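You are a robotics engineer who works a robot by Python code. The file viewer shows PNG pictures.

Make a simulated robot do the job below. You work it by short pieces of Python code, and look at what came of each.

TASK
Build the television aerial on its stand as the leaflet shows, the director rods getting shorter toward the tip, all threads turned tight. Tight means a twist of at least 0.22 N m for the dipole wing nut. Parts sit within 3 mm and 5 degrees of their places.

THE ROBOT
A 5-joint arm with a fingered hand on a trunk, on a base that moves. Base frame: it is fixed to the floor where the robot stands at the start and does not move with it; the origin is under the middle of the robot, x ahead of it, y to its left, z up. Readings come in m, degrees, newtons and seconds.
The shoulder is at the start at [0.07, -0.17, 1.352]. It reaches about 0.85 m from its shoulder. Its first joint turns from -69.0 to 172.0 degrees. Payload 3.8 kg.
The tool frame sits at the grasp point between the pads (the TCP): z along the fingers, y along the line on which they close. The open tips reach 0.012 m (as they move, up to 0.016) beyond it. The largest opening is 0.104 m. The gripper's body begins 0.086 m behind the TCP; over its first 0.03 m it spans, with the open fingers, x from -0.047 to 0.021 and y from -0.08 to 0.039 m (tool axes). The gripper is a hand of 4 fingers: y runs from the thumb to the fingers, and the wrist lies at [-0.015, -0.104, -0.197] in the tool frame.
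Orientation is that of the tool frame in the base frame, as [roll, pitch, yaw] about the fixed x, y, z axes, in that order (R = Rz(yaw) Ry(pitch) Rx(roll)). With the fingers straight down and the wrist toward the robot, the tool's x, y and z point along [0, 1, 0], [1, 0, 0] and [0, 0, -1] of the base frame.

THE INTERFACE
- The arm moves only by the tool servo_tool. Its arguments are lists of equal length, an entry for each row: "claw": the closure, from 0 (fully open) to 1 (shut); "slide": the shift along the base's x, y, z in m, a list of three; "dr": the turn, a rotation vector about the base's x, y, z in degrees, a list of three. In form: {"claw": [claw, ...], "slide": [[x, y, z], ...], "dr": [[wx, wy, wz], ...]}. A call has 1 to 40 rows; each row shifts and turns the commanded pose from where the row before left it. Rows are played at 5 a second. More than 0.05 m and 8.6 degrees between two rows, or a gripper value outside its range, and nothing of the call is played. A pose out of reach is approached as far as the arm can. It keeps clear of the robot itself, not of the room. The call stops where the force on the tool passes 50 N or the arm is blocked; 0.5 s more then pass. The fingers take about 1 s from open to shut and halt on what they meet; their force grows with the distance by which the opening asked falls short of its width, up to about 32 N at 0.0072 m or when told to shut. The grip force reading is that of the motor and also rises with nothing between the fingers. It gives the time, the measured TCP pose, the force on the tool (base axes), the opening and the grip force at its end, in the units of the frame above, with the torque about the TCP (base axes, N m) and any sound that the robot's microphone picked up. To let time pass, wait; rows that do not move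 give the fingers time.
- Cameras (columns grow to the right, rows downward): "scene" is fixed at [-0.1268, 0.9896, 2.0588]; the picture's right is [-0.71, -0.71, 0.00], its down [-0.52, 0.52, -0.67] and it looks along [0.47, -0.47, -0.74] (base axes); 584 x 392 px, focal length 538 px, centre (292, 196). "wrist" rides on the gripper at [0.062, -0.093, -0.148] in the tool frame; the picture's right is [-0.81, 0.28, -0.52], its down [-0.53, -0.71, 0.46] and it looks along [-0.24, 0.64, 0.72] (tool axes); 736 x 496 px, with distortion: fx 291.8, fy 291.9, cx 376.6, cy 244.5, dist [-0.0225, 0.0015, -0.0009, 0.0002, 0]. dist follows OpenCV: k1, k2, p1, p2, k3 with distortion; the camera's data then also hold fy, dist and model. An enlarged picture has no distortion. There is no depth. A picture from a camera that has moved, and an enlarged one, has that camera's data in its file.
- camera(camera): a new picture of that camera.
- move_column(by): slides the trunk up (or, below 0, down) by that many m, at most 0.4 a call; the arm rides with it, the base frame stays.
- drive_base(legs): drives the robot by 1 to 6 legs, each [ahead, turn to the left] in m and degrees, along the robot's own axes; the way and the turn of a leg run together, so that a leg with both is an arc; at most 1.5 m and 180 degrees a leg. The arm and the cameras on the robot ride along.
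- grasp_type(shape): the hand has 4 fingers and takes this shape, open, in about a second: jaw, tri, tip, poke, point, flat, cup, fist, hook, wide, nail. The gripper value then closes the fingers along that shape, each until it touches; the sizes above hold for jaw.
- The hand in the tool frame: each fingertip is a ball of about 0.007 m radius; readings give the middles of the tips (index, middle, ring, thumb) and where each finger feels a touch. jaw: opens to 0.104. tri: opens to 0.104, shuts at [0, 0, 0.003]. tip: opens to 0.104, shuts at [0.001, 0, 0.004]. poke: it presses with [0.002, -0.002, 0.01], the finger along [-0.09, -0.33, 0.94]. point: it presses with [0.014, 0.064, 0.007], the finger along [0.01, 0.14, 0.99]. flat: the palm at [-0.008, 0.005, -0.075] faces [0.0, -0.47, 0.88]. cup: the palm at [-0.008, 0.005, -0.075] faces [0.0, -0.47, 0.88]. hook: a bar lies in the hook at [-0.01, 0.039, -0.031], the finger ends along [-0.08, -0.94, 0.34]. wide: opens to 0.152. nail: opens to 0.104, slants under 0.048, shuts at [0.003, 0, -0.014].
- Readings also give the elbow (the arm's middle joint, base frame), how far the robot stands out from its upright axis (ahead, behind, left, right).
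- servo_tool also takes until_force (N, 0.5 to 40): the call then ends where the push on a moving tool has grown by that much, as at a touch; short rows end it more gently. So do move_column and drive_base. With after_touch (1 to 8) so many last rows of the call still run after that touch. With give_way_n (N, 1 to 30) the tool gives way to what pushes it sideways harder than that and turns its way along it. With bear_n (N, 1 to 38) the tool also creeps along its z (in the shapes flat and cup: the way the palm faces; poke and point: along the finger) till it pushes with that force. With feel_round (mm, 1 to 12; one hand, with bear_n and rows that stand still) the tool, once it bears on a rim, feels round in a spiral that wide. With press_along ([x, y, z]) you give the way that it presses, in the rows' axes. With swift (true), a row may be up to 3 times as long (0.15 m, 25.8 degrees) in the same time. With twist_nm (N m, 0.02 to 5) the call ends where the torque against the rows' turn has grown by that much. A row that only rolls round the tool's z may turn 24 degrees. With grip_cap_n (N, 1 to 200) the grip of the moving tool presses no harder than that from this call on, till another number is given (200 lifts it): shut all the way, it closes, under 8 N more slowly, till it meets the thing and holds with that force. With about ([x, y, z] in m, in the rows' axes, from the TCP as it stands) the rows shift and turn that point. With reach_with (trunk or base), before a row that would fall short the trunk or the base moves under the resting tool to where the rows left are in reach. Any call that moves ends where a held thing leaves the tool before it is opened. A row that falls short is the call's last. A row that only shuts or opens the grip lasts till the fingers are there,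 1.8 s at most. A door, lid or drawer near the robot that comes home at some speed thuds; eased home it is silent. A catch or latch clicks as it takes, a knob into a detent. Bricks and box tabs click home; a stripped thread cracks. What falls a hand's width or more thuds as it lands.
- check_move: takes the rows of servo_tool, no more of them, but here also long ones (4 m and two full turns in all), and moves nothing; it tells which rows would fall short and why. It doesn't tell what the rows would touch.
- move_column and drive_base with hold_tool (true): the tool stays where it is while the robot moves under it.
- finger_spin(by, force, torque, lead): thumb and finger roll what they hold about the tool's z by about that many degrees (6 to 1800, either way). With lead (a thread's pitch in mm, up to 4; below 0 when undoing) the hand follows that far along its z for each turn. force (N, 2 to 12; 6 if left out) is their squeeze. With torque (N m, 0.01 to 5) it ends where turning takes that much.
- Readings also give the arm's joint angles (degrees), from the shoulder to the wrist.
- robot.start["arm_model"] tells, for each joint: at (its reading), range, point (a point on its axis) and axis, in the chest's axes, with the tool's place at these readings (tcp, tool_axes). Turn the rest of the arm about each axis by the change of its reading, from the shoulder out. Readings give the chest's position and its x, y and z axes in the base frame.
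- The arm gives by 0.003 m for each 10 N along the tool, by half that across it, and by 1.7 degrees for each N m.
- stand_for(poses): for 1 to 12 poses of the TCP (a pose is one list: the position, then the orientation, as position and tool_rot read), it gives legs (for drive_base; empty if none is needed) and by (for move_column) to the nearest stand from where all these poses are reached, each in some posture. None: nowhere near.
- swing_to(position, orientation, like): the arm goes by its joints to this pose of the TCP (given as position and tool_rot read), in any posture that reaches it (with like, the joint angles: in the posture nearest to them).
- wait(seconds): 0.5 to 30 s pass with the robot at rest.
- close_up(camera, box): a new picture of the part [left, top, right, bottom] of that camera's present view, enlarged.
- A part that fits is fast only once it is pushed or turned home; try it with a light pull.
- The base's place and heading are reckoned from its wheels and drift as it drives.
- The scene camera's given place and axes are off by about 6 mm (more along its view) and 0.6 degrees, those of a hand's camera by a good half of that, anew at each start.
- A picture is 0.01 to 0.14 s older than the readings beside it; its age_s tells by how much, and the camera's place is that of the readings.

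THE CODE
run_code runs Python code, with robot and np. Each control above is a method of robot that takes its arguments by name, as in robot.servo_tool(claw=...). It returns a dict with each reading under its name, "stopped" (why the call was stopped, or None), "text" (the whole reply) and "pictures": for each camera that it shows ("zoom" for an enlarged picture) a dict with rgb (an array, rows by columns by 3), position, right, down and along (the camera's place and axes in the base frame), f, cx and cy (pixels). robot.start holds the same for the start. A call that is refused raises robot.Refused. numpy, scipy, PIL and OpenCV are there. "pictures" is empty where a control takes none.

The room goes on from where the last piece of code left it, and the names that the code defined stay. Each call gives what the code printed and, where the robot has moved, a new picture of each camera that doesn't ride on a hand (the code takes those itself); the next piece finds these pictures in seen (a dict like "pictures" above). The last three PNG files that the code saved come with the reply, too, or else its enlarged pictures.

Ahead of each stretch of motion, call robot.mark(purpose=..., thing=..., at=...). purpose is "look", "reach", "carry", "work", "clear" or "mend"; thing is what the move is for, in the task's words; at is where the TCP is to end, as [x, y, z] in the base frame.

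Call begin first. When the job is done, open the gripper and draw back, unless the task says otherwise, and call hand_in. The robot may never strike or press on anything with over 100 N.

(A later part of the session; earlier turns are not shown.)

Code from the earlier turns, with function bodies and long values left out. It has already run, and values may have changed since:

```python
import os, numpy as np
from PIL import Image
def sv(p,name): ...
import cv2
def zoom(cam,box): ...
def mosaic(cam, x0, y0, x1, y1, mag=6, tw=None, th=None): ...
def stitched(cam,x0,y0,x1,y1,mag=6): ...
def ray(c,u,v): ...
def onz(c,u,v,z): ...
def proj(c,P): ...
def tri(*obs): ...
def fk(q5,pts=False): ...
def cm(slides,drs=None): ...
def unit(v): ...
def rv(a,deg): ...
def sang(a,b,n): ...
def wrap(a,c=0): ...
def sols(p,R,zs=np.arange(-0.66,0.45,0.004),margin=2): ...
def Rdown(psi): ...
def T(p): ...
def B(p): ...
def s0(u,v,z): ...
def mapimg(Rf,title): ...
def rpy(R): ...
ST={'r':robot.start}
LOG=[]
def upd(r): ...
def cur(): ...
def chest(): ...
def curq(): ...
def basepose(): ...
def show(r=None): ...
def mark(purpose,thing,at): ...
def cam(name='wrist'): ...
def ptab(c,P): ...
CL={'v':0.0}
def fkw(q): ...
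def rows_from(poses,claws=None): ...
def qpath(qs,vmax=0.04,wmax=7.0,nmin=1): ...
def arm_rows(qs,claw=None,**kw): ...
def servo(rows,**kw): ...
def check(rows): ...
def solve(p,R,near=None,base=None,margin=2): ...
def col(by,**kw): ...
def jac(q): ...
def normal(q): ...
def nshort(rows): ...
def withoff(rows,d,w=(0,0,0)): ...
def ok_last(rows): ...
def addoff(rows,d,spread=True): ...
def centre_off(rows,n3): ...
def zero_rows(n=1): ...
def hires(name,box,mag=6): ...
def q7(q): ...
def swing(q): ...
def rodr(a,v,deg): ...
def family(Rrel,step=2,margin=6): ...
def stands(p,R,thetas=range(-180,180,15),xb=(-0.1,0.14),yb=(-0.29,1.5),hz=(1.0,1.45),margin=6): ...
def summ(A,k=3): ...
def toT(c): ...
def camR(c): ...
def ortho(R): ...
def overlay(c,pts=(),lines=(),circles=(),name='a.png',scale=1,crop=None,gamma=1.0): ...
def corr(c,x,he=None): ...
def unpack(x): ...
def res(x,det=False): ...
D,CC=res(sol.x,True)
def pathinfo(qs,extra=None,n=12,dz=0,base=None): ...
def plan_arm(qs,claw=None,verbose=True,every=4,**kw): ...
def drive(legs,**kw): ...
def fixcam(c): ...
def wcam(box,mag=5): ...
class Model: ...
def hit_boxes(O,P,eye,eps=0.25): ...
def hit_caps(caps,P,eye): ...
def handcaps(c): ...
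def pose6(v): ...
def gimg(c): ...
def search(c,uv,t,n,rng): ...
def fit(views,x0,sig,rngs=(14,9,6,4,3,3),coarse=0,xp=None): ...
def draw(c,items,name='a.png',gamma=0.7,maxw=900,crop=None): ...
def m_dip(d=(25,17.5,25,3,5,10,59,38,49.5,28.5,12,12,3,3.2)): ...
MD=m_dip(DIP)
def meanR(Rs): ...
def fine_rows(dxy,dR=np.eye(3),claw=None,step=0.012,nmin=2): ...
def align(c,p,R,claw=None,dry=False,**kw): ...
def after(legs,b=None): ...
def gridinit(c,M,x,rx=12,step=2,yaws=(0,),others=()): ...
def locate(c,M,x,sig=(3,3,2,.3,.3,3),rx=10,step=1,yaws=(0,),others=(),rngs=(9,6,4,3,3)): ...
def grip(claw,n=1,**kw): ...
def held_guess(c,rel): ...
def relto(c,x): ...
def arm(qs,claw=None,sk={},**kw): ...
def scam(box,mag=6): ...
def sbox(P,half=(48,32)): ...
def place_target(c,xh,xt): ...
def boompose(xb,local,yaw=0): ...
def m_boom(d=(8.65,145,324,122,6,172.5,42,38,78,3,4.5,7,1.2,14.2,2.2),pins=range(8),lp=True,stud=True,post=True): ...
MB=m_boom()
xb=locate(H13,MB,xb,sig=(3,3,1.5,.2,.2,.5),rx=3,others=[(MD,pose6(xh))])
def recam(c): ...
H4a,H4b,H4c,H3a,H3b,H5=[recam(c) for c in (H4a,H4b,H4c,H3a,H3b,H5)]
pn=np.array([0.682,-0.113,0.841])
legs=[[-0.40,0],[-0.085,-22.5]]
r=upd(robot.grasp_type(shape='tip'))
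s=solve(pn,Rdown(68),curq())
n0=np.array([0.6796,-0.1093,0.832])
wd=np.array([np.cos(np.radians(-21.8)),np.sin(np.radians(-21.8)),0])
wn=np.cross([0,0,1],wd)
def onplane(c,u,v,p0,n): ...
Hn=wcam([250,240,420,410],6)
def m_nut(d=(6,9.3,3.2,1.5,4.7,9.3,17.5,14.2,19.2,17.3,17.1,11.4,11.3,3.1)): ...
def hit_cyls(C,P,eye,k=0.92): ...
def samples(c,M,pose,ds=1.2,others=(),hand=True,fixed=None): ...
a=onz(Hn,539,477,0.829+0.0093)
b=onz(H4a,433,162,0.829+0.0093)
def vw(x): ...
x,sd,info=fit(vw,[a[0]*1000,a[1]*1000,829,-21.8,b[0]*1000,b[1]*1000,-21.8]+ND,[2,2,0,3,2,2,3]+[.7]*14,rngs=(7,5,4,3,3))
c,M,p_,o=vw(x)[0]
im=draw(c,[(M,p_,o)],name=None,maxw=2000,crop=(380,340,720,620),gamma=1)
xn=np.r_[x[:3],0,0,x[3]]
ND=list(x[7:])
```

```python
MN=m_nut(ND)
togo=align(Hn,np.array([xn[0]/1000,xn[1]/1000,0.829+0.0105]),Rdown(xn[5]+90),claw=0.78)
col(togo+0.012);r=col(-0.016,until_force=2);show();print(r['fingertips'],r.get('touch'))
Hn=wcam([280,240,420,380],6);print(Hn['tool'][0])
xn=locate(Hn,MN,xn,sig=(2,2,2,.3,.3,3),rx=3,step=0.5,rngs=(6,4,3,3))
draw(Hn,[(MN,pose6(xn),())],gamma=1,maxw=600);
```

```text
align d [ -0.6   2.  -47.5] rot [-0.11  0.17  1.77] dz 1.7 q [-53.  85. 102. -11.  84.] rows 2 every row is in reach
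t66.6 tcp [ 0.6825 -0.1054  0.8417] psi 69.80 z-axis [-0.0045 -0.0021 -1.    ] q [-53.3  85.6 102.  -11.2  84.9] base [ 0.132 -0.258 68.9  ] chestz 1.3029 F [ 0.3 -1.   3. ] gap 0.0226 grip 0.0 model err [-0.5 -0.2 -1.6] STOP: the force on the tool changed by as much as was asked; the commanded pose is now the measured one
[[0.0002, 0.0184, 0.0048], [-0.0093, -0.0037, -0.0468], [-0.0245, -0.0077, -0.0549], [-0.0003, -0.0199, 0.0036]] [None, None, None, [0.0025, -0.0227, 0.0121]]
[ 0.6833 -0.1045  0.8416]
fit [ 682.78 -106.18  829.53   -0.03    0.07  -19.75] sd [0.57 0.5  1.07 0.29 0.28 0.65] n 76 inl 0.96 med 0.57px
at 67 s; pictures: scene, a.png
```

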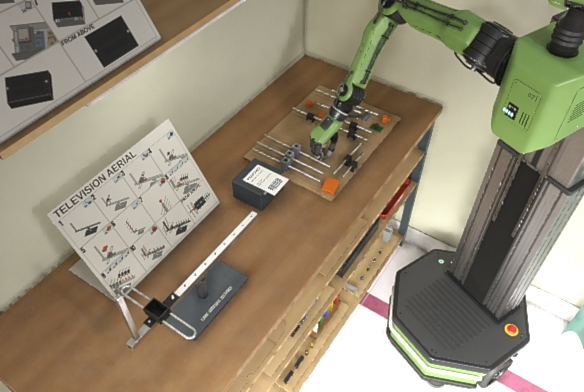

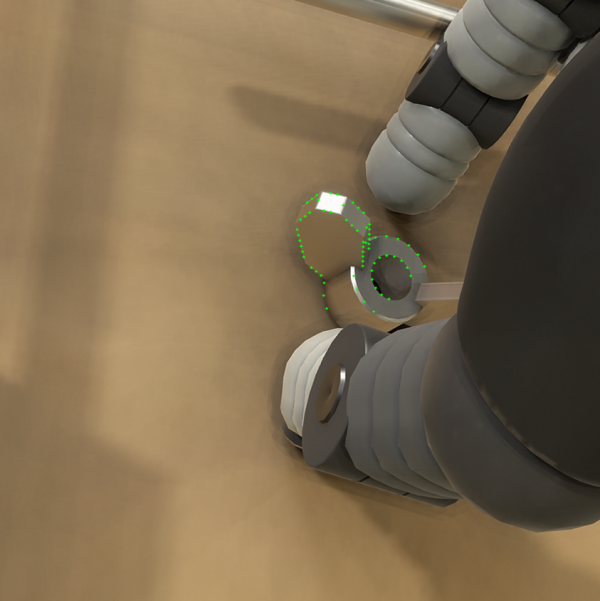

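```python
r=grip(1.0,grip_cap_n=7);show();print(r['fingertips'],r.get('touch'))
mark('carry','wing nut',[0.663,0.589,0.965])
r=col(0.16);show();print(r['fingertips'],r.get('touch'))
rel=relto(Hn,xn)
Hn2=wcam([320,250,420,350],6)
xh=locate(Hn2,MN,held_guess(Hn2,rel),sig=(2,2,2,4,4,8),rx=2,step=0.5,rngs=(7,5,4,3,3));rel=relto(Hn2,xh);print(rel[0]*1000)
draw(Hn2,[(MN,pose6(xh),())],gamma=0.8,maxw=600);
```

```text
t67.3 tcp [ 0.6811 -0.1039  0.8416] psi 69.80 z-axis [-0.0027  0.0028 -1.    ] q [-53.   85.5 102.  -11.2  84.8] base [ 0.132 -0.258 68.9  ] chestz 1.3038 F [0.8 2.  7.7] gap 0.0019 grip 0.5 model err [ 1.1 -0.6  0.9] STOP: None
[[0.0002, 0.0143, 0.0065], [-0.0093, -0.0037, -0.0468], [-0.0245, -0.0077, -0.0549], [-0.0006, -0.0102, 0.0042]] [[0.0025, 0.0154, 0.0131], None, None, [-0.0026, -0.0033, 0.0044]]
t69.7 tcp [ 0.6822 -0.1068  1.0002] psi 69.80 z-axis [-0.0061 -0.0015 -1.    ] q [-53.3  85.3 101.9 -11.2  84.7] base [ 0.132 -0.258 68.9  ] chestz 1.4646 F [-0.8  1.1  0.4] gap 0.0018 grip 2.8 model err [ 1.1 -1.3  0.4] STOP: None
[[0.0006, 0.006, 0.0041], [-0.0083, -0.0045, -0.0537], [-0.0249, -0.0058, -0.0612], [0.0007, -0.0081, 0.0028]] [[0.0002, 0.0014, 0.003], None, None, [0.0006, -0.0018, 0.0034]]
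fit [ 684.34 -106.67  987.75    0.04    0.44  -20.65] sd [0.98 0.77 1.54 2.21 2.17 1.72] n 25 inl 0.68 med 0.67px
[-1.0674 -1.0071 11.9978]
at 70 s; pictures: scene, a.png
```

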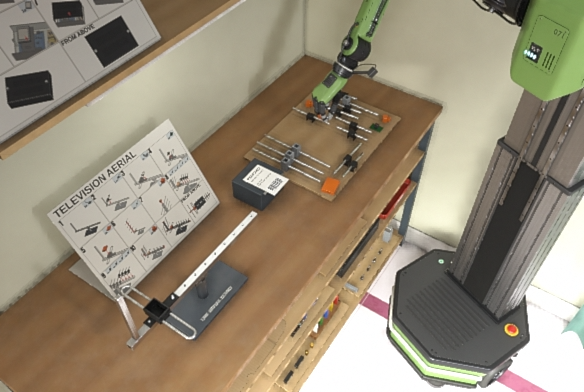

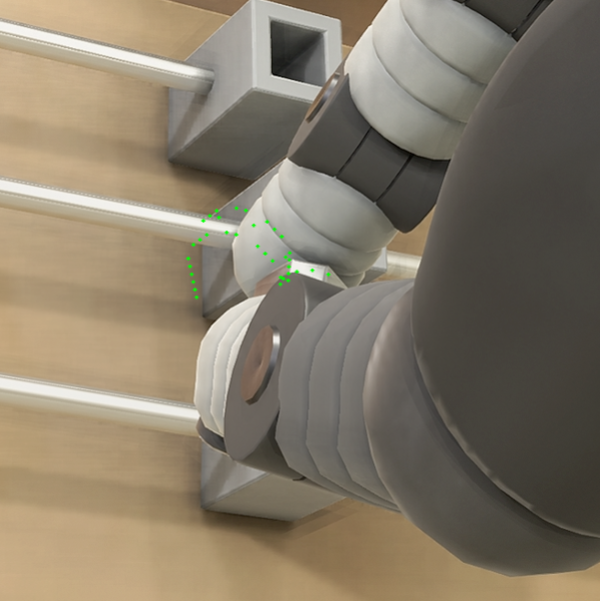

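```python
p,R=Hn2['tool'];Sh=scam(sbox(p,(22,16)));Image.fromarray(cv2.resize(Sh['rgb'],None,fx=3,fy=3,interpolation=cv2.INTER_CUBIC)).save('a.png')
Image.fromarray(cv2.resize(Hn2['rgb'][150:400,180:430],None,fx=2.4,fy=2.4,interpolation=cv2.INTER_CUBIC)).save('b.png')
```

```text
at 70 s; pictures: a.png, b.png
```

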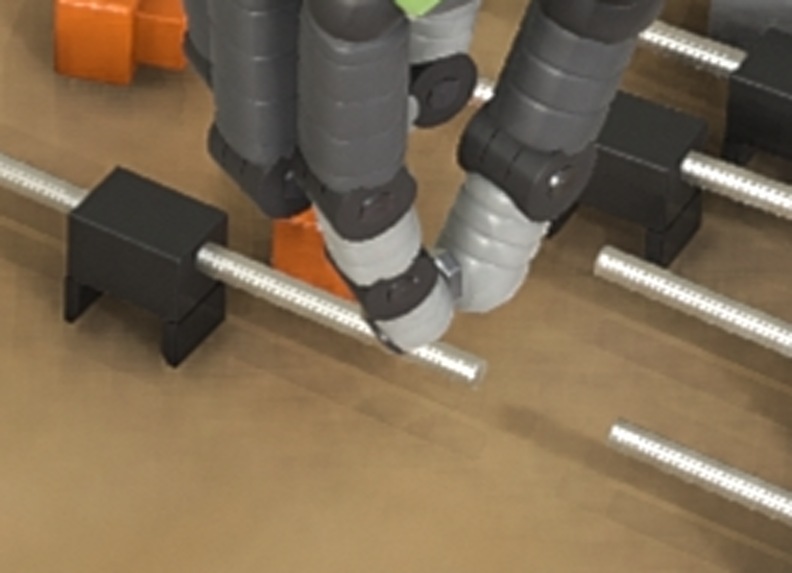

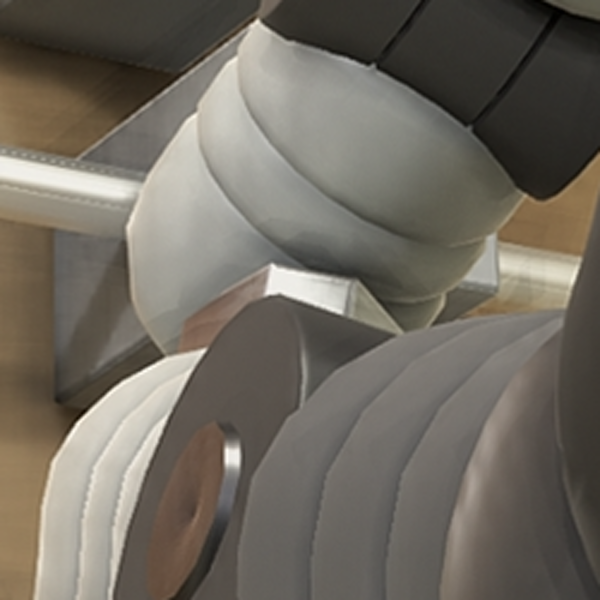

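```python
mark('mend','wing nut',[0.682,-0.105,0.843])
col(-0.148);r=col(-0.014,until_force=1.5);show();print(r.get('touch'))
r=grip(0.77,n=2);r=col(0.006);show();print(r['fingertips'],r.get('touch'))
Hn=wcam([280,240,420,380],6);print(Hn['tool'][0])
xn0=xn.copy();xn0[:2]+=11*np.array([np.cos(np.radians(-20)),np.sin(np.radians(-20))])
xn=locate(Hn,MN,xn0,sig=(2,2,1,.3,.3,5),rx=5,step=0.5,yaws=(-8,0,8),rngs=(6,4,3,3))
draw(Hn,[(MN,pose6(xn),())],gamma=1,maxw=700);
```

```text
t73.5 tcp [ 0.682  -0.1067  0.8426] psi 69.80 z-axis [-0.0045 -0.0021 -1.    ] q [-53.3  85.3 101.9 -11.1  84.6] base [ 0.132 -0.258 68.9  ] chestz 1.3059 F [ 0.2 -0.2  1.6] gap 0.0 grip 3.3 model err [-0.2 -0.6 -0.6] STOP: the force on the tool changed by as much as was asked; the commanded pose is now the measured one
[[0.0019, 0.002, 0.0034], None, None, [0.0015, -0.0011, 0.0023]]
t75.6 tcp [ 0.6821 -0.1073  0.8484] psi 69.80 z-axis [-0.0045 -0.0021 -1.    ] q [-53.3  85.3 101.8 -11.1  84.6] base [ 0.132 -0.258 68.9  ] chestz 1.3123 F [-0.1  0.2 -0.2] gap 0.024 grip 0.1 model err [-0.6  0.5  0.1] STOP: None
[[0.0005, 0.0192, 0.0048], [-0.0084, -0.0041, -0.0476], [-0.0249, -0.0071, -0.0557], [-0.0002, -0.0198, 0.0032]] None
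[ 0.6835 -0.1068  0.8491]
fit [ 693.42 -111.08  829.64   -0.03    0.1   -18.28] sd [0.5  0.51 0.88 0.3  0.29 1.78] n 36 inl 0.97 med 0.31px
at 76 s; pictures: scene, a.png
```

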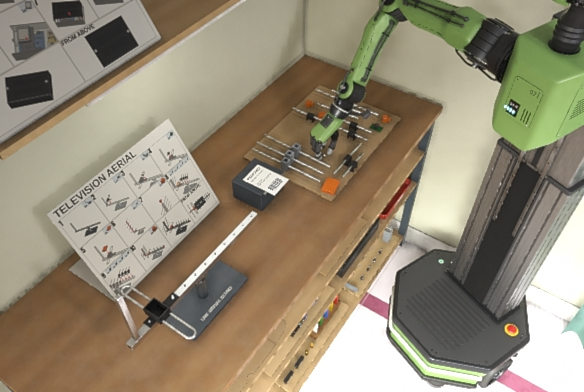

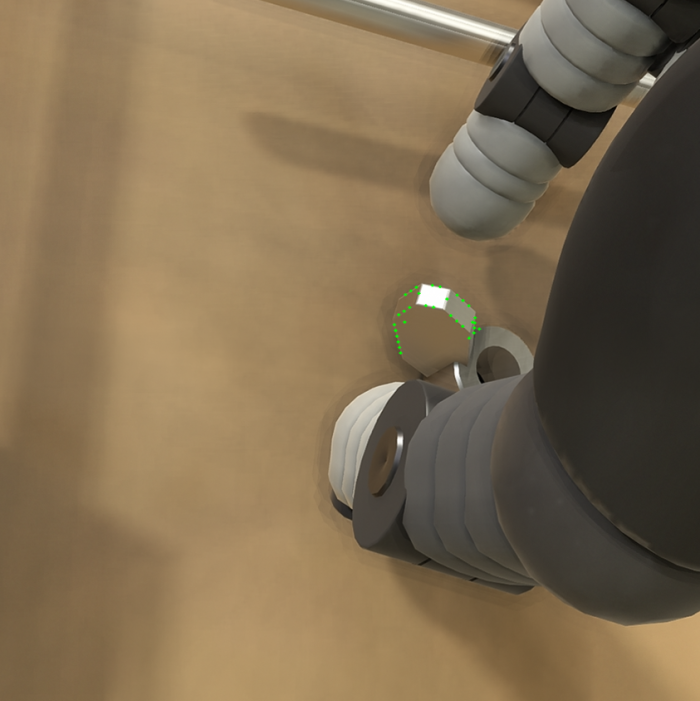

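```python
yw=np.radians(-18.8);pw=np.array([xn[0]/1000+0.0125*np.cos(yw),xn[1]/1000+0.0125*np.sin(yw),xn[2]/1000+0.0165])
rows,dz=align(Hn,pw,Rdown(71.2),dry=True);print(np.cumsum(T(rows['slide']),0)*1000)
r=servo(rows);show()
Hn=wcam([280,240,420,380],6);print(Hn['tool'][0])
xn=locate(Hn,MN,xn,sig=(2,2,1,.3,.3,5),rx=3,step=0.5,rngs=(6,4,3,3));rel=relto(Hn,xn);print(rel[0]*1000)
draw(Hn,[(MN,pose6(xn),())],gamma=1,maxw=500);
```

```text
align d [21.8 -8.3 -3. ] rot [ 0.14 -0.24  1.33] dz -1.7 q [-53.  85.  97.  -5.  83.] rows 2 every row is in reach
[[10.9215 -3.9785 -1.0739]
 [21.7535 -8.2811 -1.7016]]
t76.5 tcp [ 0.7041 -0.1157  0.8474] psi 71.40 z-axis [ 0.0006  0.0017 -1.    ] q [-53.1  85.4  96.8  -5.2  83.5] base [ 0.132 -0.258 68.9  ] chestz 1.3122 F [0.1 0.6 0. ] gap 0.024 grip 0.0 model err [-1.4  1.7 -0. ] STOP: None
[ 0.7051 -0.113   0.8487]
fit [ 694.04 -109.3   829.88   -0.14    0.07  -16.95] sd [0.31 0.28 0.64 0.26 0.27 0.34] n 132 inl 0.89 med 0.65px
[11.645  -0.0933 18.8943]
at 76 s; pictures: scene, a.png
```

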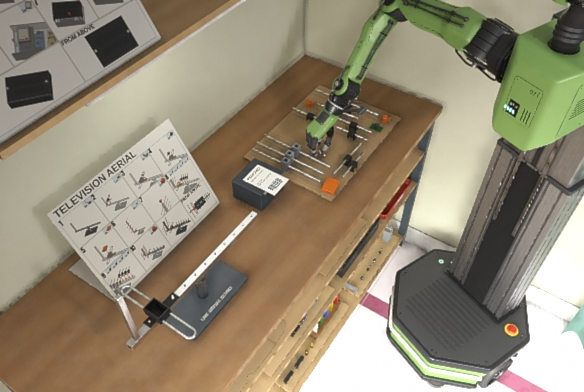

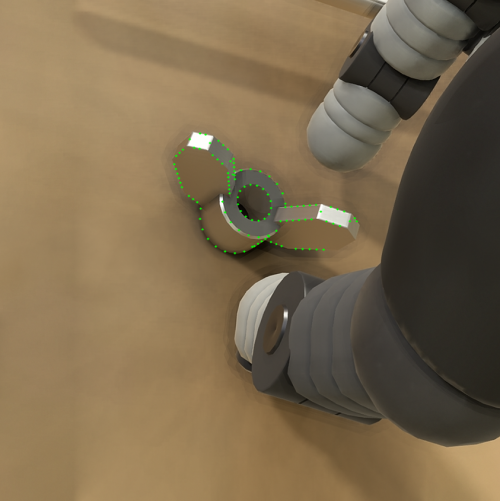

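```python
col(-0.003)
rows=zero_rows(3);rows['claw']=[0.86,0.93,1.0];r=servo(rows,grip_cap_n=12);show();print(r['fingertips'],r.get('touch'))
Hn2=wcam([300,240,420,350],6)
xh=locate(Hn2,MN,xn,sig=(2,2,2,4,4,8),rx=3,step=0.5,rngs=(7,5,4,3,3));rel=relto(Hn2,xh);print(rel[0]*1000)
draw(Hn2,[(MN,pose6(xh),())],gamma=0.8,maxw=600);
```

```text
t79.4 tcp [ 0.7047 -0.1147  0.8445] psi 71.40 z-axis [ 0.  0. -1.] q [-53.1  85.4  96.8  -5.2  83.4] base [ 0.132 -0.258 68.9  ] chestz 1.3109 F [ 0.4 -0.4  0.1] gap 0.0002 grip 5.4 model err [-0.5  0.2  1.5] STOP: None
[[0.0011, 0.0056, 0.0045], [-0.0093, -0.0046, -0.0481], [-0.0249, -0.0071, -0.0557], [0.0001, -0.0083, 0.003]] [[0.0012, 0.0018, 0.0036], None, None, [0.0006, -0.0022, 0.0038]]
fit [ 693.89 -110.96  829.69   -2.68   -0.65  -13.54] sd [0.52 0.42 1.03 0.69 0.7  0.54] n 94 inl 0.90 med 0.55px
[12.2912 -1.6718 16.3405]
at 79 s; pictures: scene, a.png
```

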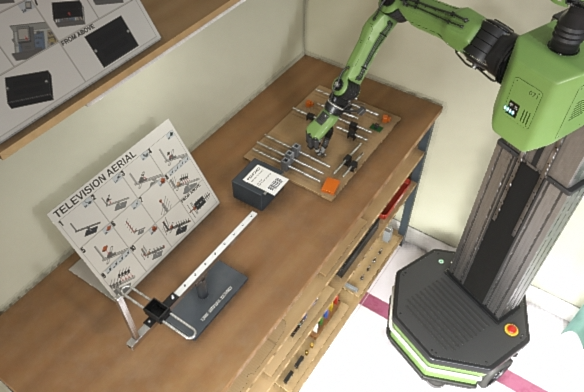

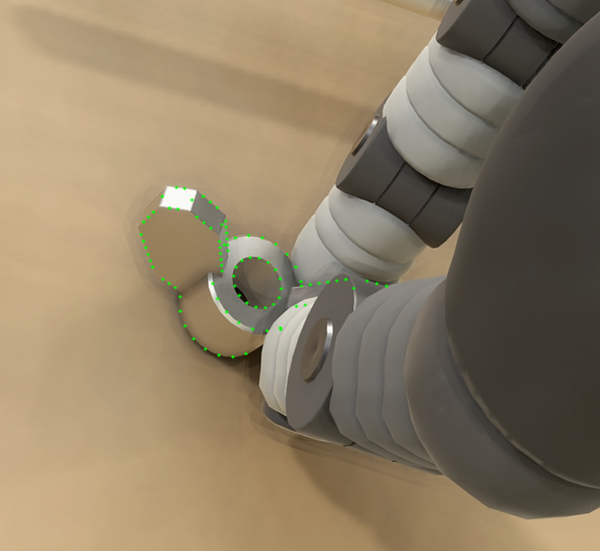

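```python
mark('carry','wing nut',[0.675,0.589,0.97])
r=col(0.165);show();print(r.get('touch'))
legs=[[0.05,21.6],[0.48,0]];print(after(legs))
r=drive(legs);show();print(r.get('touch'))
Hn2=wcam([250,150,440,470],5)
xh=locate(Hn2,MN,held_guess(Hn2,rel),sig=(2,2,2,4,4,8),rx=2,step=0.5,rngs=(7,5,4,3,3));rel=relto(Hn2,xh);print(rel[0]*1000)
def asm_models(extra=()):
    return [(MB,[0,0,0]),(MD,[0,50,0])]+list(extra)
def merge(items):
    M=Model()
    for m,o in items:
        o=np.array(o,float)
        M.E+=[(a+o,b+o,t) for a,b,t in m.E];M.C+=[(a+o,b+o,r) for a,b,r in m.C];M.O+=[b+o for b in m.O]
    return M
MA=merge(asm_models())
xb=locate(Hn2,MA,xb,sig=(3,3,1.5,.2,.2,1),rx=16,step=1.5,yaws=(-1,0,1),others=[(MN,pose6(xh))])
draw(Hn2,[(MA,pose6(xb),[(MN,pose6(xh))]),(MN,pose6(xh),())],maxw=650);
```

```text
t81.8 tcp [ 0.7047 -0.1162  1.0094] psi 71.40 z-axis [ 0.  0. -1.] q [-53.2  85.3  96.8  -5.2  83.4] base [ 0.132 -0.258 68.9  ] chestz 1.4750 F [-0.2 -0.6  0.1] gap 0.0 grip 4.7 model err [-0.5  1.3 -0.2] STOP: None
[[0.0008, 0.0023, 0.0042], None, None, [0.0011, -0.0027, 0.0031]]
[ 0.136   0.2718 90.4081]
t86.5 tcp [0.6177 0.6086 1.0086] psi 93.00 z-axis [-0.0017 -0.0001 -1.    ] q [-53.2  85.6  96.8  -5.2  83.7] base [ 0.136  0.265 90.2  ] chestz 1.4743 F [ 0.  -0.5 -0.4] gap 0.0 grip 5.5 model err [-1.1  0.9  1.2] STOP: None
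[[0.0008, 0.0013, 0.0041], None, None, [0.0024, -0.0022, 0.0043]]
fit [605.44 607.51 993.81  -3.52  -0.81   5.6 ] sd [0.38 0.63 1.14 0.96 0.84 0.79] n 87 inl 0.95 med 0.40px
[12.3934 -1.3381 16.0684]
fit [654.46 591.5  936.8    0.03  -0.28   1.14] sd [0.17 0.14 0.37 0.16 0.14 0.08] n 401 inl 0.83 med 0.37px
at 86 s; pictures: scene, a.png
```

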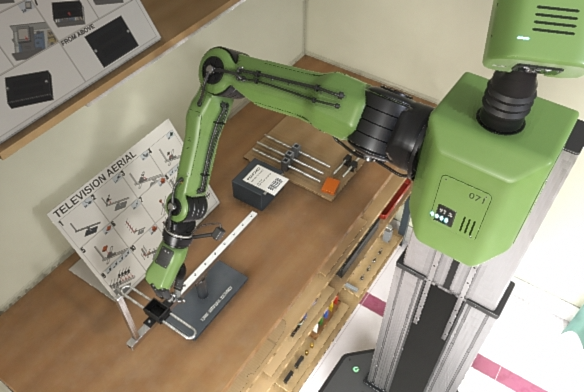

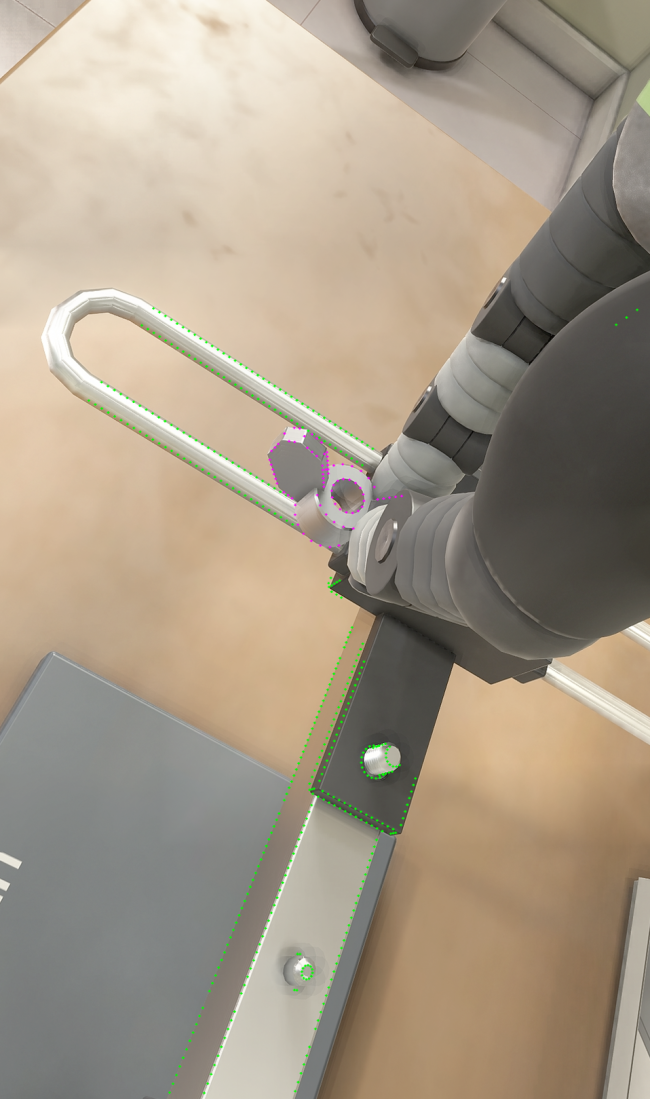

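```python
def tool_for(xt,rel):
    P_,R_=pose6(xt);R=R_@rel[1].T;return P_-R@rel[0],R
for yaw in range(-50,50,10):
    p_,R_=tool_for([xb[0],xb[1],951,0,0,yaw],rel);s=solve(p_,R_,curq())
    print(yaw,[(round(h,4),q.round(0)) for h,q,E in s[:1]],normal(s[0][1])[0].round(2) if s else '')
```

```text
-50 [(np.float64(1.5424), array([-26.,  45.,  85., -41.,  80.]))] [ 0.72  0.46  0.52 -6.9  11.14  1.61]
-40 [(np.float64(1.4369), array([-53.,  80., 104., -40., 115.]))] [ 0.1  -0.76  0.64  3.53  0.16  1.65]
-30 [(np.float64(1.4563), array([-47.,  72.,  98., -29.,  98.]))] [-0.02 -0.81  0.59  4.38 -0.99  0.85]
-20 [(np.float64(1.4616), array([-47.,  72.,  93., -18.,  90.]))] [-0.07 -0.74  0.67  3.53 -0.92  0.17]
-10 [(np.float64(1.4583), array([-48.,  74.,  90.,  -8.,  84.]))] [-0.11 -0.67  0.73  2.58 -0.84 -0.3 ]
0 [(np.float64(1.45), array([-49.,  77.,  86.,   2.,  80.]))] [-0.16 -0.62  0.77  1.82 -0.95 -0.65]
10 [(np.float64(1.4382), array([-51.,  80.,  83.,  12.,  76.]))] [-0.21 -0.58  0.79  1.27 -1.22 -0.92]
20 [(np.float64(1.4238), array([-52.,  84.,  80.,  22.,  71.]))] [-0.27 -0.56  0.79  0.91 -1.58 -1.12]
30 [(np.float64(1.4075), array([-54.,  88.,  77.,  31.,  67.]))] [-0.32 -0.55  0.77  0.7  -1.98 -1.25]
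40 [(np.float64(1.3899), array([-55.,  92.,  74.,  40.,  63.]))] [-0.37 -0.55  0.75  0.61 -2.39 -1.3 ]
at 86 s; pictures: none, as the robot has not moved
```

```python
xt=np.array([xb[0],xb[1],xb[2]+14.2,0,0,0.])
pt,Rt=place_target(Hn2,xh,xt)
togo=align(Hn2,pt,Rt,step=0.02);col(togo+0.005);show()
def look2(box,Mh,rel,Ma,xb,mag=6,sh=(1,1,1,2,2,3),sb=(3,3,1,.2,.2,.5),rxh=1.5,rxb=4):
    c=wcam(box,mag)
    xh=locate(c,Mh,held_guess(c,rel),sig=sh,rx=rxh,step=0.5,rngs=(7,5,4,3,3))
    xb=locate(c,Ma,xb,sig=sb,rx=rxb,step=0.7,others=[(Mh,pose6(xh))],rngs=(7,5,4,3,3))
    return c,xh,xb
Hn3,xh,xb=look2([240,200,420,450],MN,rel,MA,xb);rel=relto(Hn3,xh);print(rel[0]*1000)
xt=np.array([xb[0],xb[1],xb[2]+14.2,0,0,xh[5]]);print('err',xt-xh)
draw(Hn3,[(MA,pose6(xb),[(MN,pose6(xh))]),(MN,pose6(xh),())],maxw=900,crop=(400,300,1000,1050));
```

```text
align d [ 49.4 -18.2 -43. ] rot [ 3.5   0.95 -5.58] dz -18.8 q [-49.  77.  87.   2.  80.] rows 4 every row is in reach
t88.6 tcp [0.6667 0.591  0.9699] psi 87.25 z-axis [-0.0129  0.06   -0.9981] q [-49.2  76.7  86.9   1.8  79.6] base [ 0.136  0.265 90.2  ] chestz 1.4552 F [-0.9 -0.2 -1. ] gap 0.0 grip 5.4 model err [-1.   1.1  1.9] STOP: None
fit [654.61 593.34 956.31   0.35  -0.06  -0.39] sd [0.27 0.42 0.68 0.73 0.65 0.65] n 80 inl 0.97 med 0.51px
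fit [655.23 592.93 937.72   0.21   0.05   1.21] sd [0.05 0.11 0.16 0.1  0.08 0.04] n 689 inl 0.78 med 0.71px
[12.555  -1.3598 15.889 ]
err [ 0.6228 -0.4078 -4.3884 -0.3487  0.0604  0.    ]
at 89 s; pictures: scene, a.png
```

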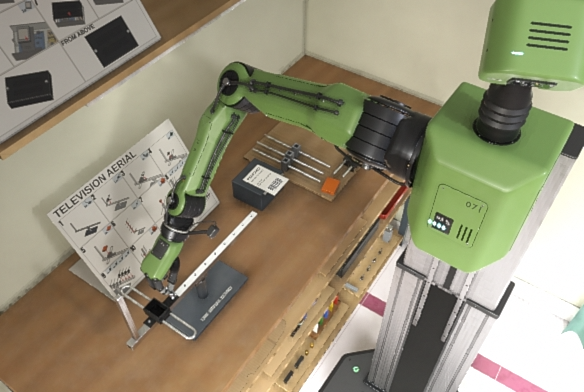

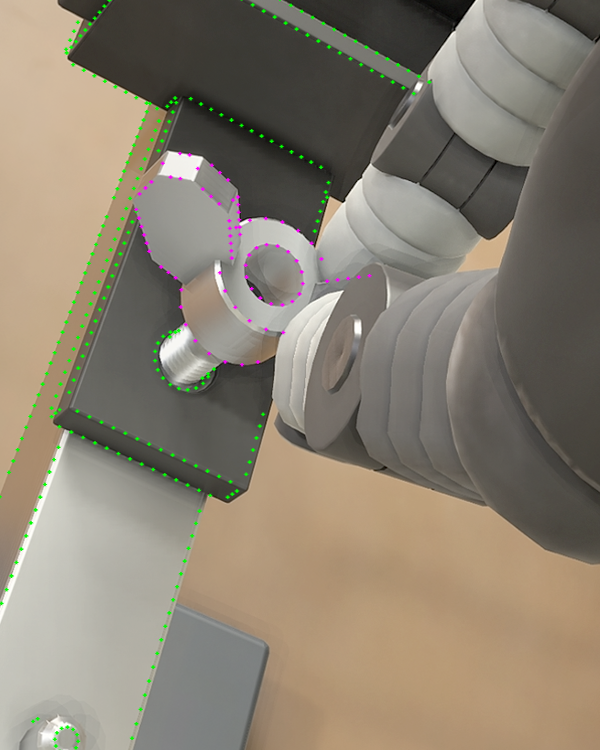

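```python
def shift(c,d):
    gimg(c);e=dict(c);e['position']=c['position']+np.array(d)/1000;return e
SOFF=np.array([-8.,-3.,-2.])
def scene_lock(Sh,Ma,xb,off,rx=10):
    """find the shift of the scene camera that makes the assembly at xb fit"""
    c=shift(Sh,off);x=gridinit(c,Ma,xb,rx,1.0)
    x,sd,info=fit(lambda x:[(c,Ma,pose6(x),())],x,(3,3,0,0,0,1),rngs=(6,4,3,2));print('scene lock',(x-xb).round(2),info)
    # rotate the camera about the assembly origin so that its yaw agrees as well
    Rz=rv([0,0,1],xb[5]-x[5]);e=dict(c);e['position']=xb[:3]/1000+Rz@(c['position']-x[:3]/1000)
    for k in('right','down','along'): e[k]=Rz@c[k]
    return e,off+(xb-x)[:3]
MA=merge([(MB,[0,0,0]),(MD,[0.5,50,0])])
xb=locate(Hn3,MA,xb,sig=(3,3,1,.2,.2,.5),rx=0,others=[(MN,pose6(xh))],rngs=(4,3,3))
Sh=scam([120,265,217,330]);Sl,SOFF=scene_lock(Sh,MA,xb,SOFF)
x,sd,info=fit(lambda x:[(Hn3,MN,pose6(x),()),(Sl,MN,pose6(x),())],xh,(1,1,1,2,2,3),rngs=(4,3,2));print(x,sd,info)
u=proj(Sl,xb[:3]/1000)
im=draw(Sl,[(MA,pose6(xb),[(MN,pose6(x))]),(MN,pose6(x),())],name=None,crop=(u[0]-80,u[1]-90,u[0]+70,u[1]+50),gamma=.8)
raw=Sl['rgb'][int(u[1]-90):int(u[1]+50),int(u[0]-80):int(u[0]+70)]
Image.fromarray(cv2.resize(np.hstack([im,raw]),None,fx=3.5,fy=3.5,interpolation=cv2.INTER_CUBIC)).save('a.png')
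```

```text
fit [655.23 592.93 937.72   0.26   0.09   1.24] sd [0.04 0.1  0.16 0.1  0.07 0.04] n 762 inl 0.87 med 0.68px
scene lock [-2.36 -1.3   0.    0.    0.   -0.53] n 1278 inl 0.90 med 0.60px
[654.7068 593.5105 956.0201   0.3108  -0.1983  -0.5883] [0.149  0.1615 0.1893 0.6483 0.586  0.5365] n 189 inl 0.92 med 0.51px
at 89 s; pictures: a.png
```

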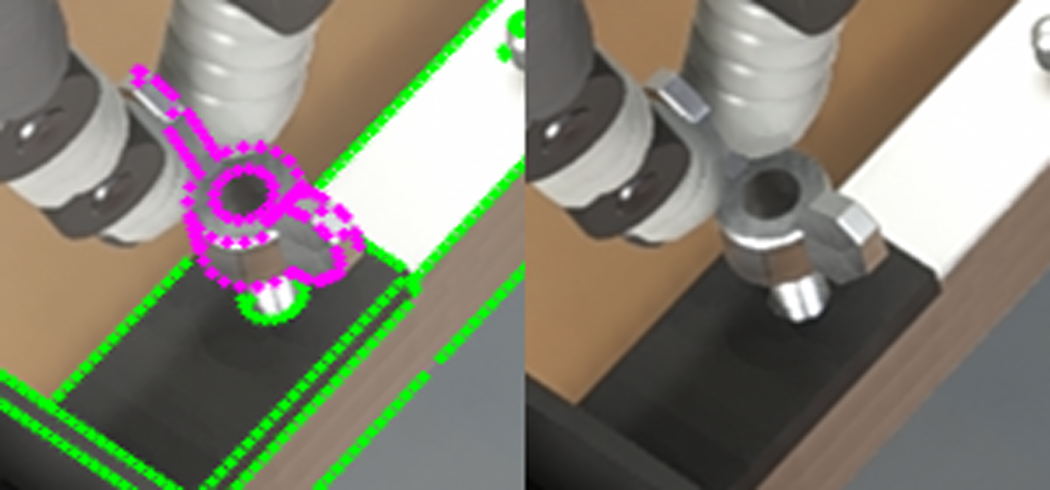

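```python
xh=x;rel=relto(Hn3,xh)
def nudge(dxy,dR=np.eye(3)):
    rows,dz,q=fine_rows(np.array(dxy)/1000,dR);r=servo(rows)
    if 'out of reach' in r['text']: print('SHORT')
    return dz
def both(box,sb,Mh,rel,Ma,xb,sh=(1,1,1,2,2,3),mag=6,rxh=1.5,rxb=3):
    global SOFF
    c,xh,xb=look2(box,Mh,rel,Ma,xb,mag=mag,sh=sh,rxh=rxh,rxb=rxb)
    Sl,SOFF=scene_lock(scam(sb),Ma,xb,SOFF,rx=4)
    x,sd,info=fit(lambda x:[(c,Mh,pose6(x),[(Ma,pose6(xb))]),(Sl,Mh,pose6(x),[(Ma,pose6(xb))])],xh,sh,rngs=(4,3,2));print('joint',x.round(2),sd.round(2),info)
    return c,Sl,x,xb
nudge((xb-xh)[:2])
Hn3,Sl,xh,xb=both([240,200,420,450],[120,265,217,330],MN,rel,MA,xb);print('rel to stud',xh-xb)
if np.abs(xh-xb)[:2].max()<0.6:
    r=col(-0.009,until_force=1.2);show();print(r.get('touch'));rel=relto(Hn3,xh)
    Hn3,Sl,xh,xb=both([240,200,420,450],[120,265,217,330],MN,rel,MA,xb,sh=(1,1,2,5,5,5));print('rel to stud',xh-xb)
    draw(Hn3,[(MN,pose6(xh),())],maxw=900,crop=(400,400,900,900));
```

```text
fit [655.41 593.72 954.19   0.91  -0.23   1.01] sd [0.27 0.42 0.69 0.73 0.63 0.63] n 81 inl 0.98 med 0.49px
fit [655.07 591.49 937.49   0.09   0.09   1.22] sd [0.06 0.17 0.22 0.1  0.07 0.04] n 681 inl 0.87 med 0.65px
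scene lock [ 0.27  1.23  0.    0.    0.   -0.56] n 1284 inl 0.94 med 0.56px
joint [655.56 594.04 953.67   0.8   -0.21   0.97] [0.16 0.18 0.22 0.68 0.58 0.57] n 167 inl 0.92 med 0.61px
rel to stud [ 0.4952  2.5511 16.1827  0.7151 -0.2946 -0.2489]
at 89 s; pictures: scene, 672_zoom.png, 673_zoom.png, 674_zoom.png
```

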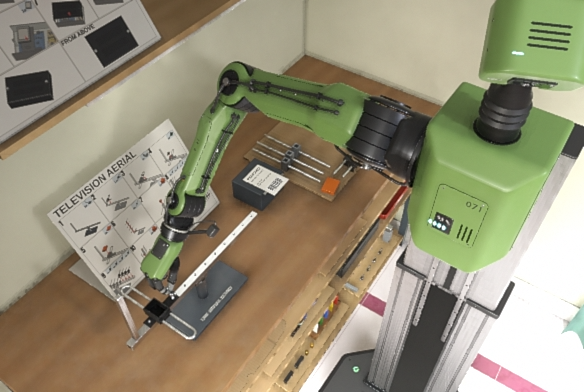

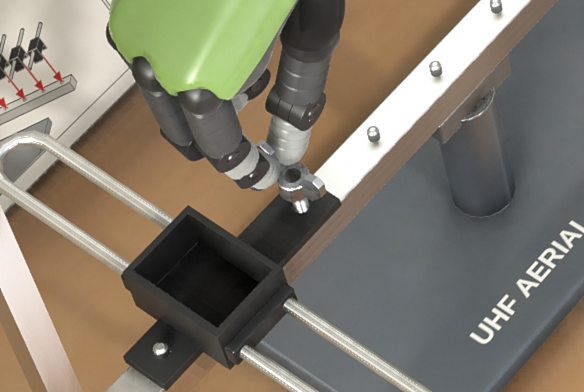

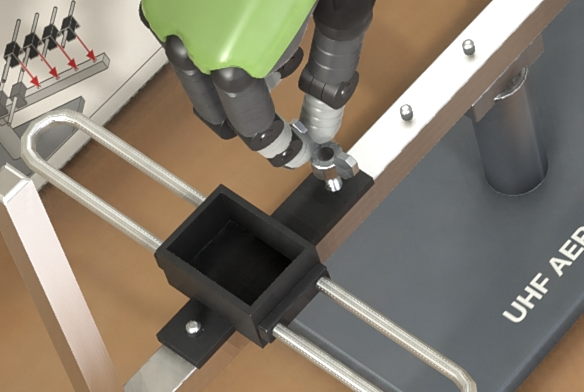

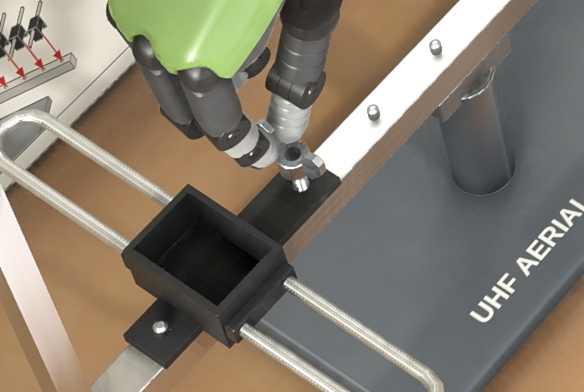

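```python
show();n=normal(curq())[0];print(n)
print(centre_off(zero_rows(),n[:3]))
def cmdpos():
    """commanded TCP position (table frame), read from check_move's fingertips with dithering"""
    acc=[]
    for k in range(8):
        d=np.array([k/8,((3*k)%8)/8,((5*k)%8)/8])*0.001
        r=robot.check_move(claw=[CL['v']],slide=[[float(v) for v in d]],dr=[[0,0,0]])
        acc.append(np.array(r['fingertips at the last pose, as now bent (base frame)'])-d)
    return T(np.mean(acc,0))
tp=cmdpos();p,R=cur();ft=np.array(ST['r']['fingertips'])
print((tp-(p+ft@R.T))*1000);print(Hn3['tool'][0],p,fkw(curq())[0])
for r in LOG[-3:]: print({k:r[k] for k in('clock','position','tool_rot','chest position','joint angles')})
```

```text
t89.5 tcp [0.6673 0.5919 0.9718] psi 87.35 z-axis [-0.013   0.06   -0.9981] q [-49.3  76.8  86.8   1.9  79.7] base [ 0.136  0.265 90.2  ] chestz 1.4553 F [-0.5 -0.   0.5] gap 0.0 grip 5.5 model err [-0.8 -0.2 -0.1] STOP: None
[-0.1515 -0.6208  0.7692  1.8385 -0.9234 -0.6275]
(0.0, 3.1875)
[[-0.8758 -1.4548 -0.5448]
 [-0.6272 -1.4999 -0.5466]
 [-1.4516 -0.9918 -0.3875]
 [-0.5822 -0.7183 -0.7733]]
[0.6679 0.5937 0.97  ] [0.6673 0.5919 0.9718] [0.6665 0.5917 0.9717]
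{'clock': 87.7, 'position': [0.545, 0.7053, 0.9912], 'tool_rot': [176.5, -1.0, -171.9], 'chest position': [0.0839, 0.2853, 1.4743], 'joint angles': [-49.3, 76.8, 0.0, 86.9, 0.0, 1.9, 79.7]}
{'clock': 88.6, 'position': [0.5454, 0.7045, 0.9699], 'tool_rot': [176.6, -0.9, -172.0], 'chest position': [0.0847, 0.2856, 1.4552], 'joint angles': [-49.2, 76.7, 0.0, 86.9, 0.0, 1.8, 79.6]}
{'clock': 89.5, 'position': [0.5458, 0.7055, 0.9718], 'tool_rot': [176.6, -0.9, -171.9], 'chest position': [0.085, 0.2858, 1.4553], 'joint angles': [-49.3, 76.8, 0.0, 86.8, 0.0, 1.9, 79.7]}
at 89 s; pictures: scene
```

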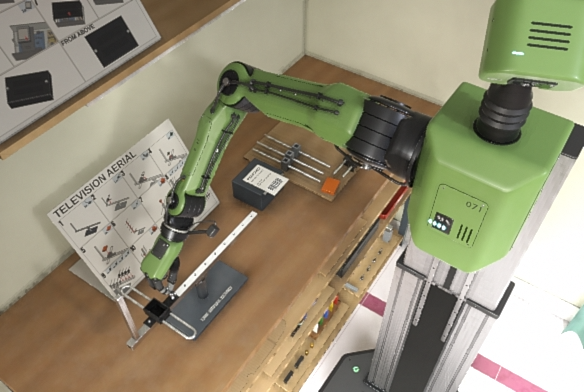

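```python
def tiny(): Image.fromarray(np.zeros((8,8,3),np.uint8)).save('z.png')
import io,contextlib
def quiet(f,*a,**k):
    with contextlib.redirect_stdout(io.StringIO()): return f(*a,**k)
rel=relto(Hn3,xh)
def mnut():
    global Hn3,Sl,xh,xb,rel
    Hn3,Sl,xh,xb=quiet(both,[240,200,420,450],[120,265,217,330],MN,rel,MA,xb);rel=relto(Hn3,xh)
    print('rel to stud',(xh-xb).round(2),'in tool',(rel[0]*1000).round(2),'q',curq())
mnut()
col(0.003);mnut()
dz=nudge((xb-xh)[:2]);print('dz',dz*1000);mnut();tiny()
```

```text
rel to stud [ 0.01  0.31 18.38  0.84 -0.28 -0.22] in tool [12.24 -1.42 16.11] q [-49.3  76.8  86.8   1.9  79.7]
rel to stud [ 0.8   0.4  21.22  1.17 -0.41  0.16] in tool [12.06 -1.1  16.51] q [-49.2  76.8  86.7   2.   79.6]
dz -0.4776999441822305
rel to stud [ 0.49  0.15 20.83  1.19 -0.41  0.19] in tool [12.1  -1.17 16.38] q [-49.3  76.7  86.7   1.9  79.6]
at 91 s; pictures: scene, z.png
```

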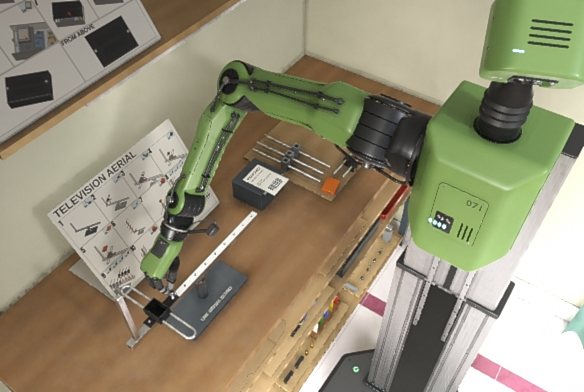

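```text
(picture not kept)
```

```python
oth=[(MN,pose6(xh))];v=unit(xb[:3]/1000-Hn3['position'])
for s_ in (-3,-1.5,0,1.5,3):
    x0=xb+np.r_[v*s_,0,0,0]
    x,sd,info=fit(lambda x:[(Hn3,MA,pose6(x),oth)],x0,(3,3,3,.3,.3,.5),rngs=(7,5,4,3,3));print(s_,x.round(2),info)
draw(Hn3,[(MA,pose6(x),oth)],maxw=700);
```

```text
-3 [655.32 592.53 936.27   0.2    0.1    1.22] n 800 inl 0.88 med 0.68px
-1.5 [655.33 592.55 936.26   0.2    0.1    1.22] n 802 inl 0.87 med 0.68px
0 [655.33 592.56 936.24   0.21   0.1    1.22] n 802 inl 0.87 med 0.68px
1.5 [655.34 592.57 936.21   0.22   0.1    1.23] n 802 inl 0.87 med 0.69px
3 [655.37 592.69 936.05   0.25   0.11   1.24] n 801 inl 0.86 med 0.70px
at 91 s; pictures: a.png
```

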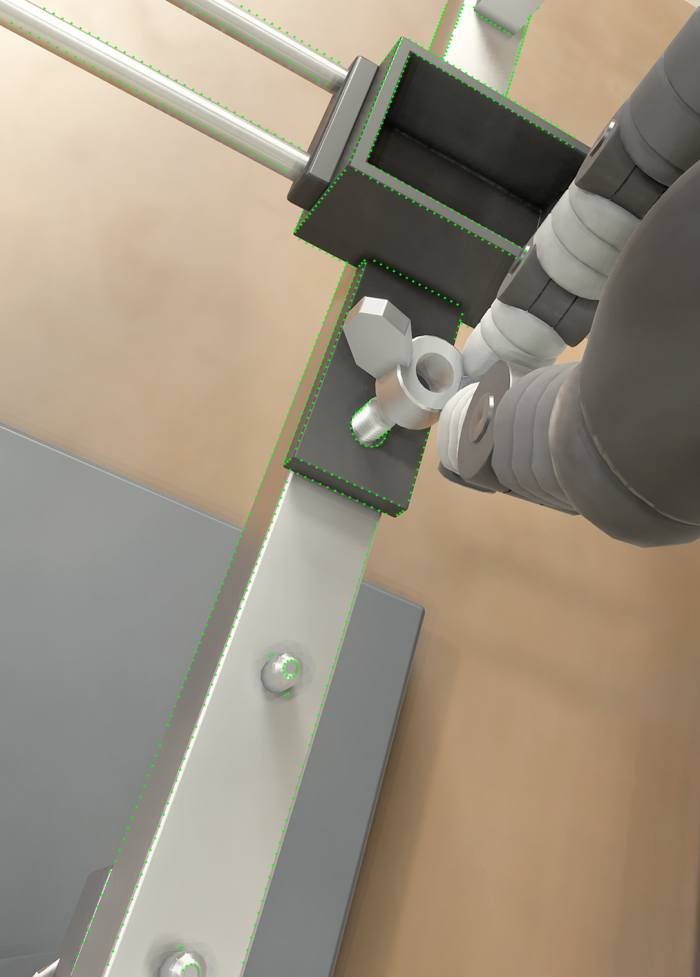

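```python
def look2(box,Mh,rel,Ma,xb,mag=6,sh=(1,1,1,2,2,3),sb=(3,3,3,.3,.3,.5),rxh=1.5,rxb=4):
    c=wcam(box,mag)
    xh=locate(c,Mh,held_guess(c,rel),sig=sh,rx=rxh,step=0.5,rngs=(7,5,4,3,3))
    xb=locate(c,Ma,xb,sig=sb,rx=rxb,step=0.7,others=[(Mh,pose6(xh))],rngs=(12,9,7,5,4,3,3))
    return c,xh,xb
r=col(-0.012,until_force=1.2);show();print(r.get('touch'),[l for l in r['text'].split('\n') if 'sound' in l])
mnut()
draw(Hn3,[(MN,pose6(xh),())],maxw=900,crop=(400,400,900,900));
```

```text
t91.7 tcp [0.6647 0.5915 0.9621] psi 87.25 z-axis [-0.0129  0.06   -0.9981] q [-49.2  76.6  86.9   1.8  79.5] base [ 0.136  0.265 90.2  ] chestz 1.4463 F [ 0.9 -0.3 -0.2] gap 0.0 grip 5.0 model err [0.7 0.  0.2] STOP: None
[[0.0013, 0.0015, 0.004], None, None, [0.001, -0.0015, 0.0034]] []
rel to stud [-0.39  0.33 10.01  0.54 -0.4  -1.15] in tool [12.35 -1.12 16.07] q [-49.2  76.6  86.9   1.8  79.5]
at 92 s; pictures: scene, a.png
```

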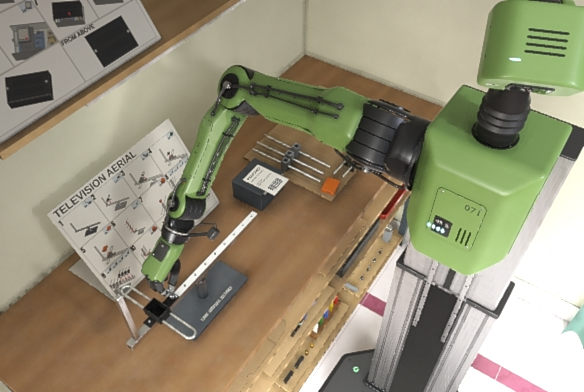

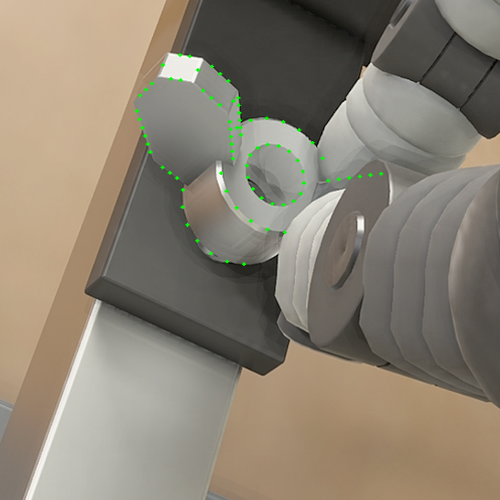

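```python
r=col(-0.003,until_force=1.0);show();print(r.get('touch'),[l for l in r['text'].split('\n') if 'sound' in l])
mnut()
draw(Hn3,[(MN,pose6(xh),())],maxw=900,crop=(400,400,900,900));
```

```text
t92.5 tcp [0.667  0.5925 0.9617] psi 87.34 z-axis [-0.0146  0.0618 -0.998 ] q [-49.2  76.7  86.8   1.9  79.5] base [ 0.136  0.265 90.2  ] chestz 1.4456 F [0.2 0.8 0.5] gap 0.0 grip 5.0 model err [-1.1  0.1  0.3] STOP: the force on the tool changed by as much as was asked; the commanded pose is now the measured one
[[0.001, 0.0019, 0.0039], None, None, [0.0006, -0.0026, 0.0044]] []
rel to stud [-0.06  0.14  8.91 -0.85  0.2  -1.69] in tool [12.43 -1.12 15.92] q [-49.2  76.7  86.8   1.9  79.5]
at 92 s; pictures: scene, a.png
```

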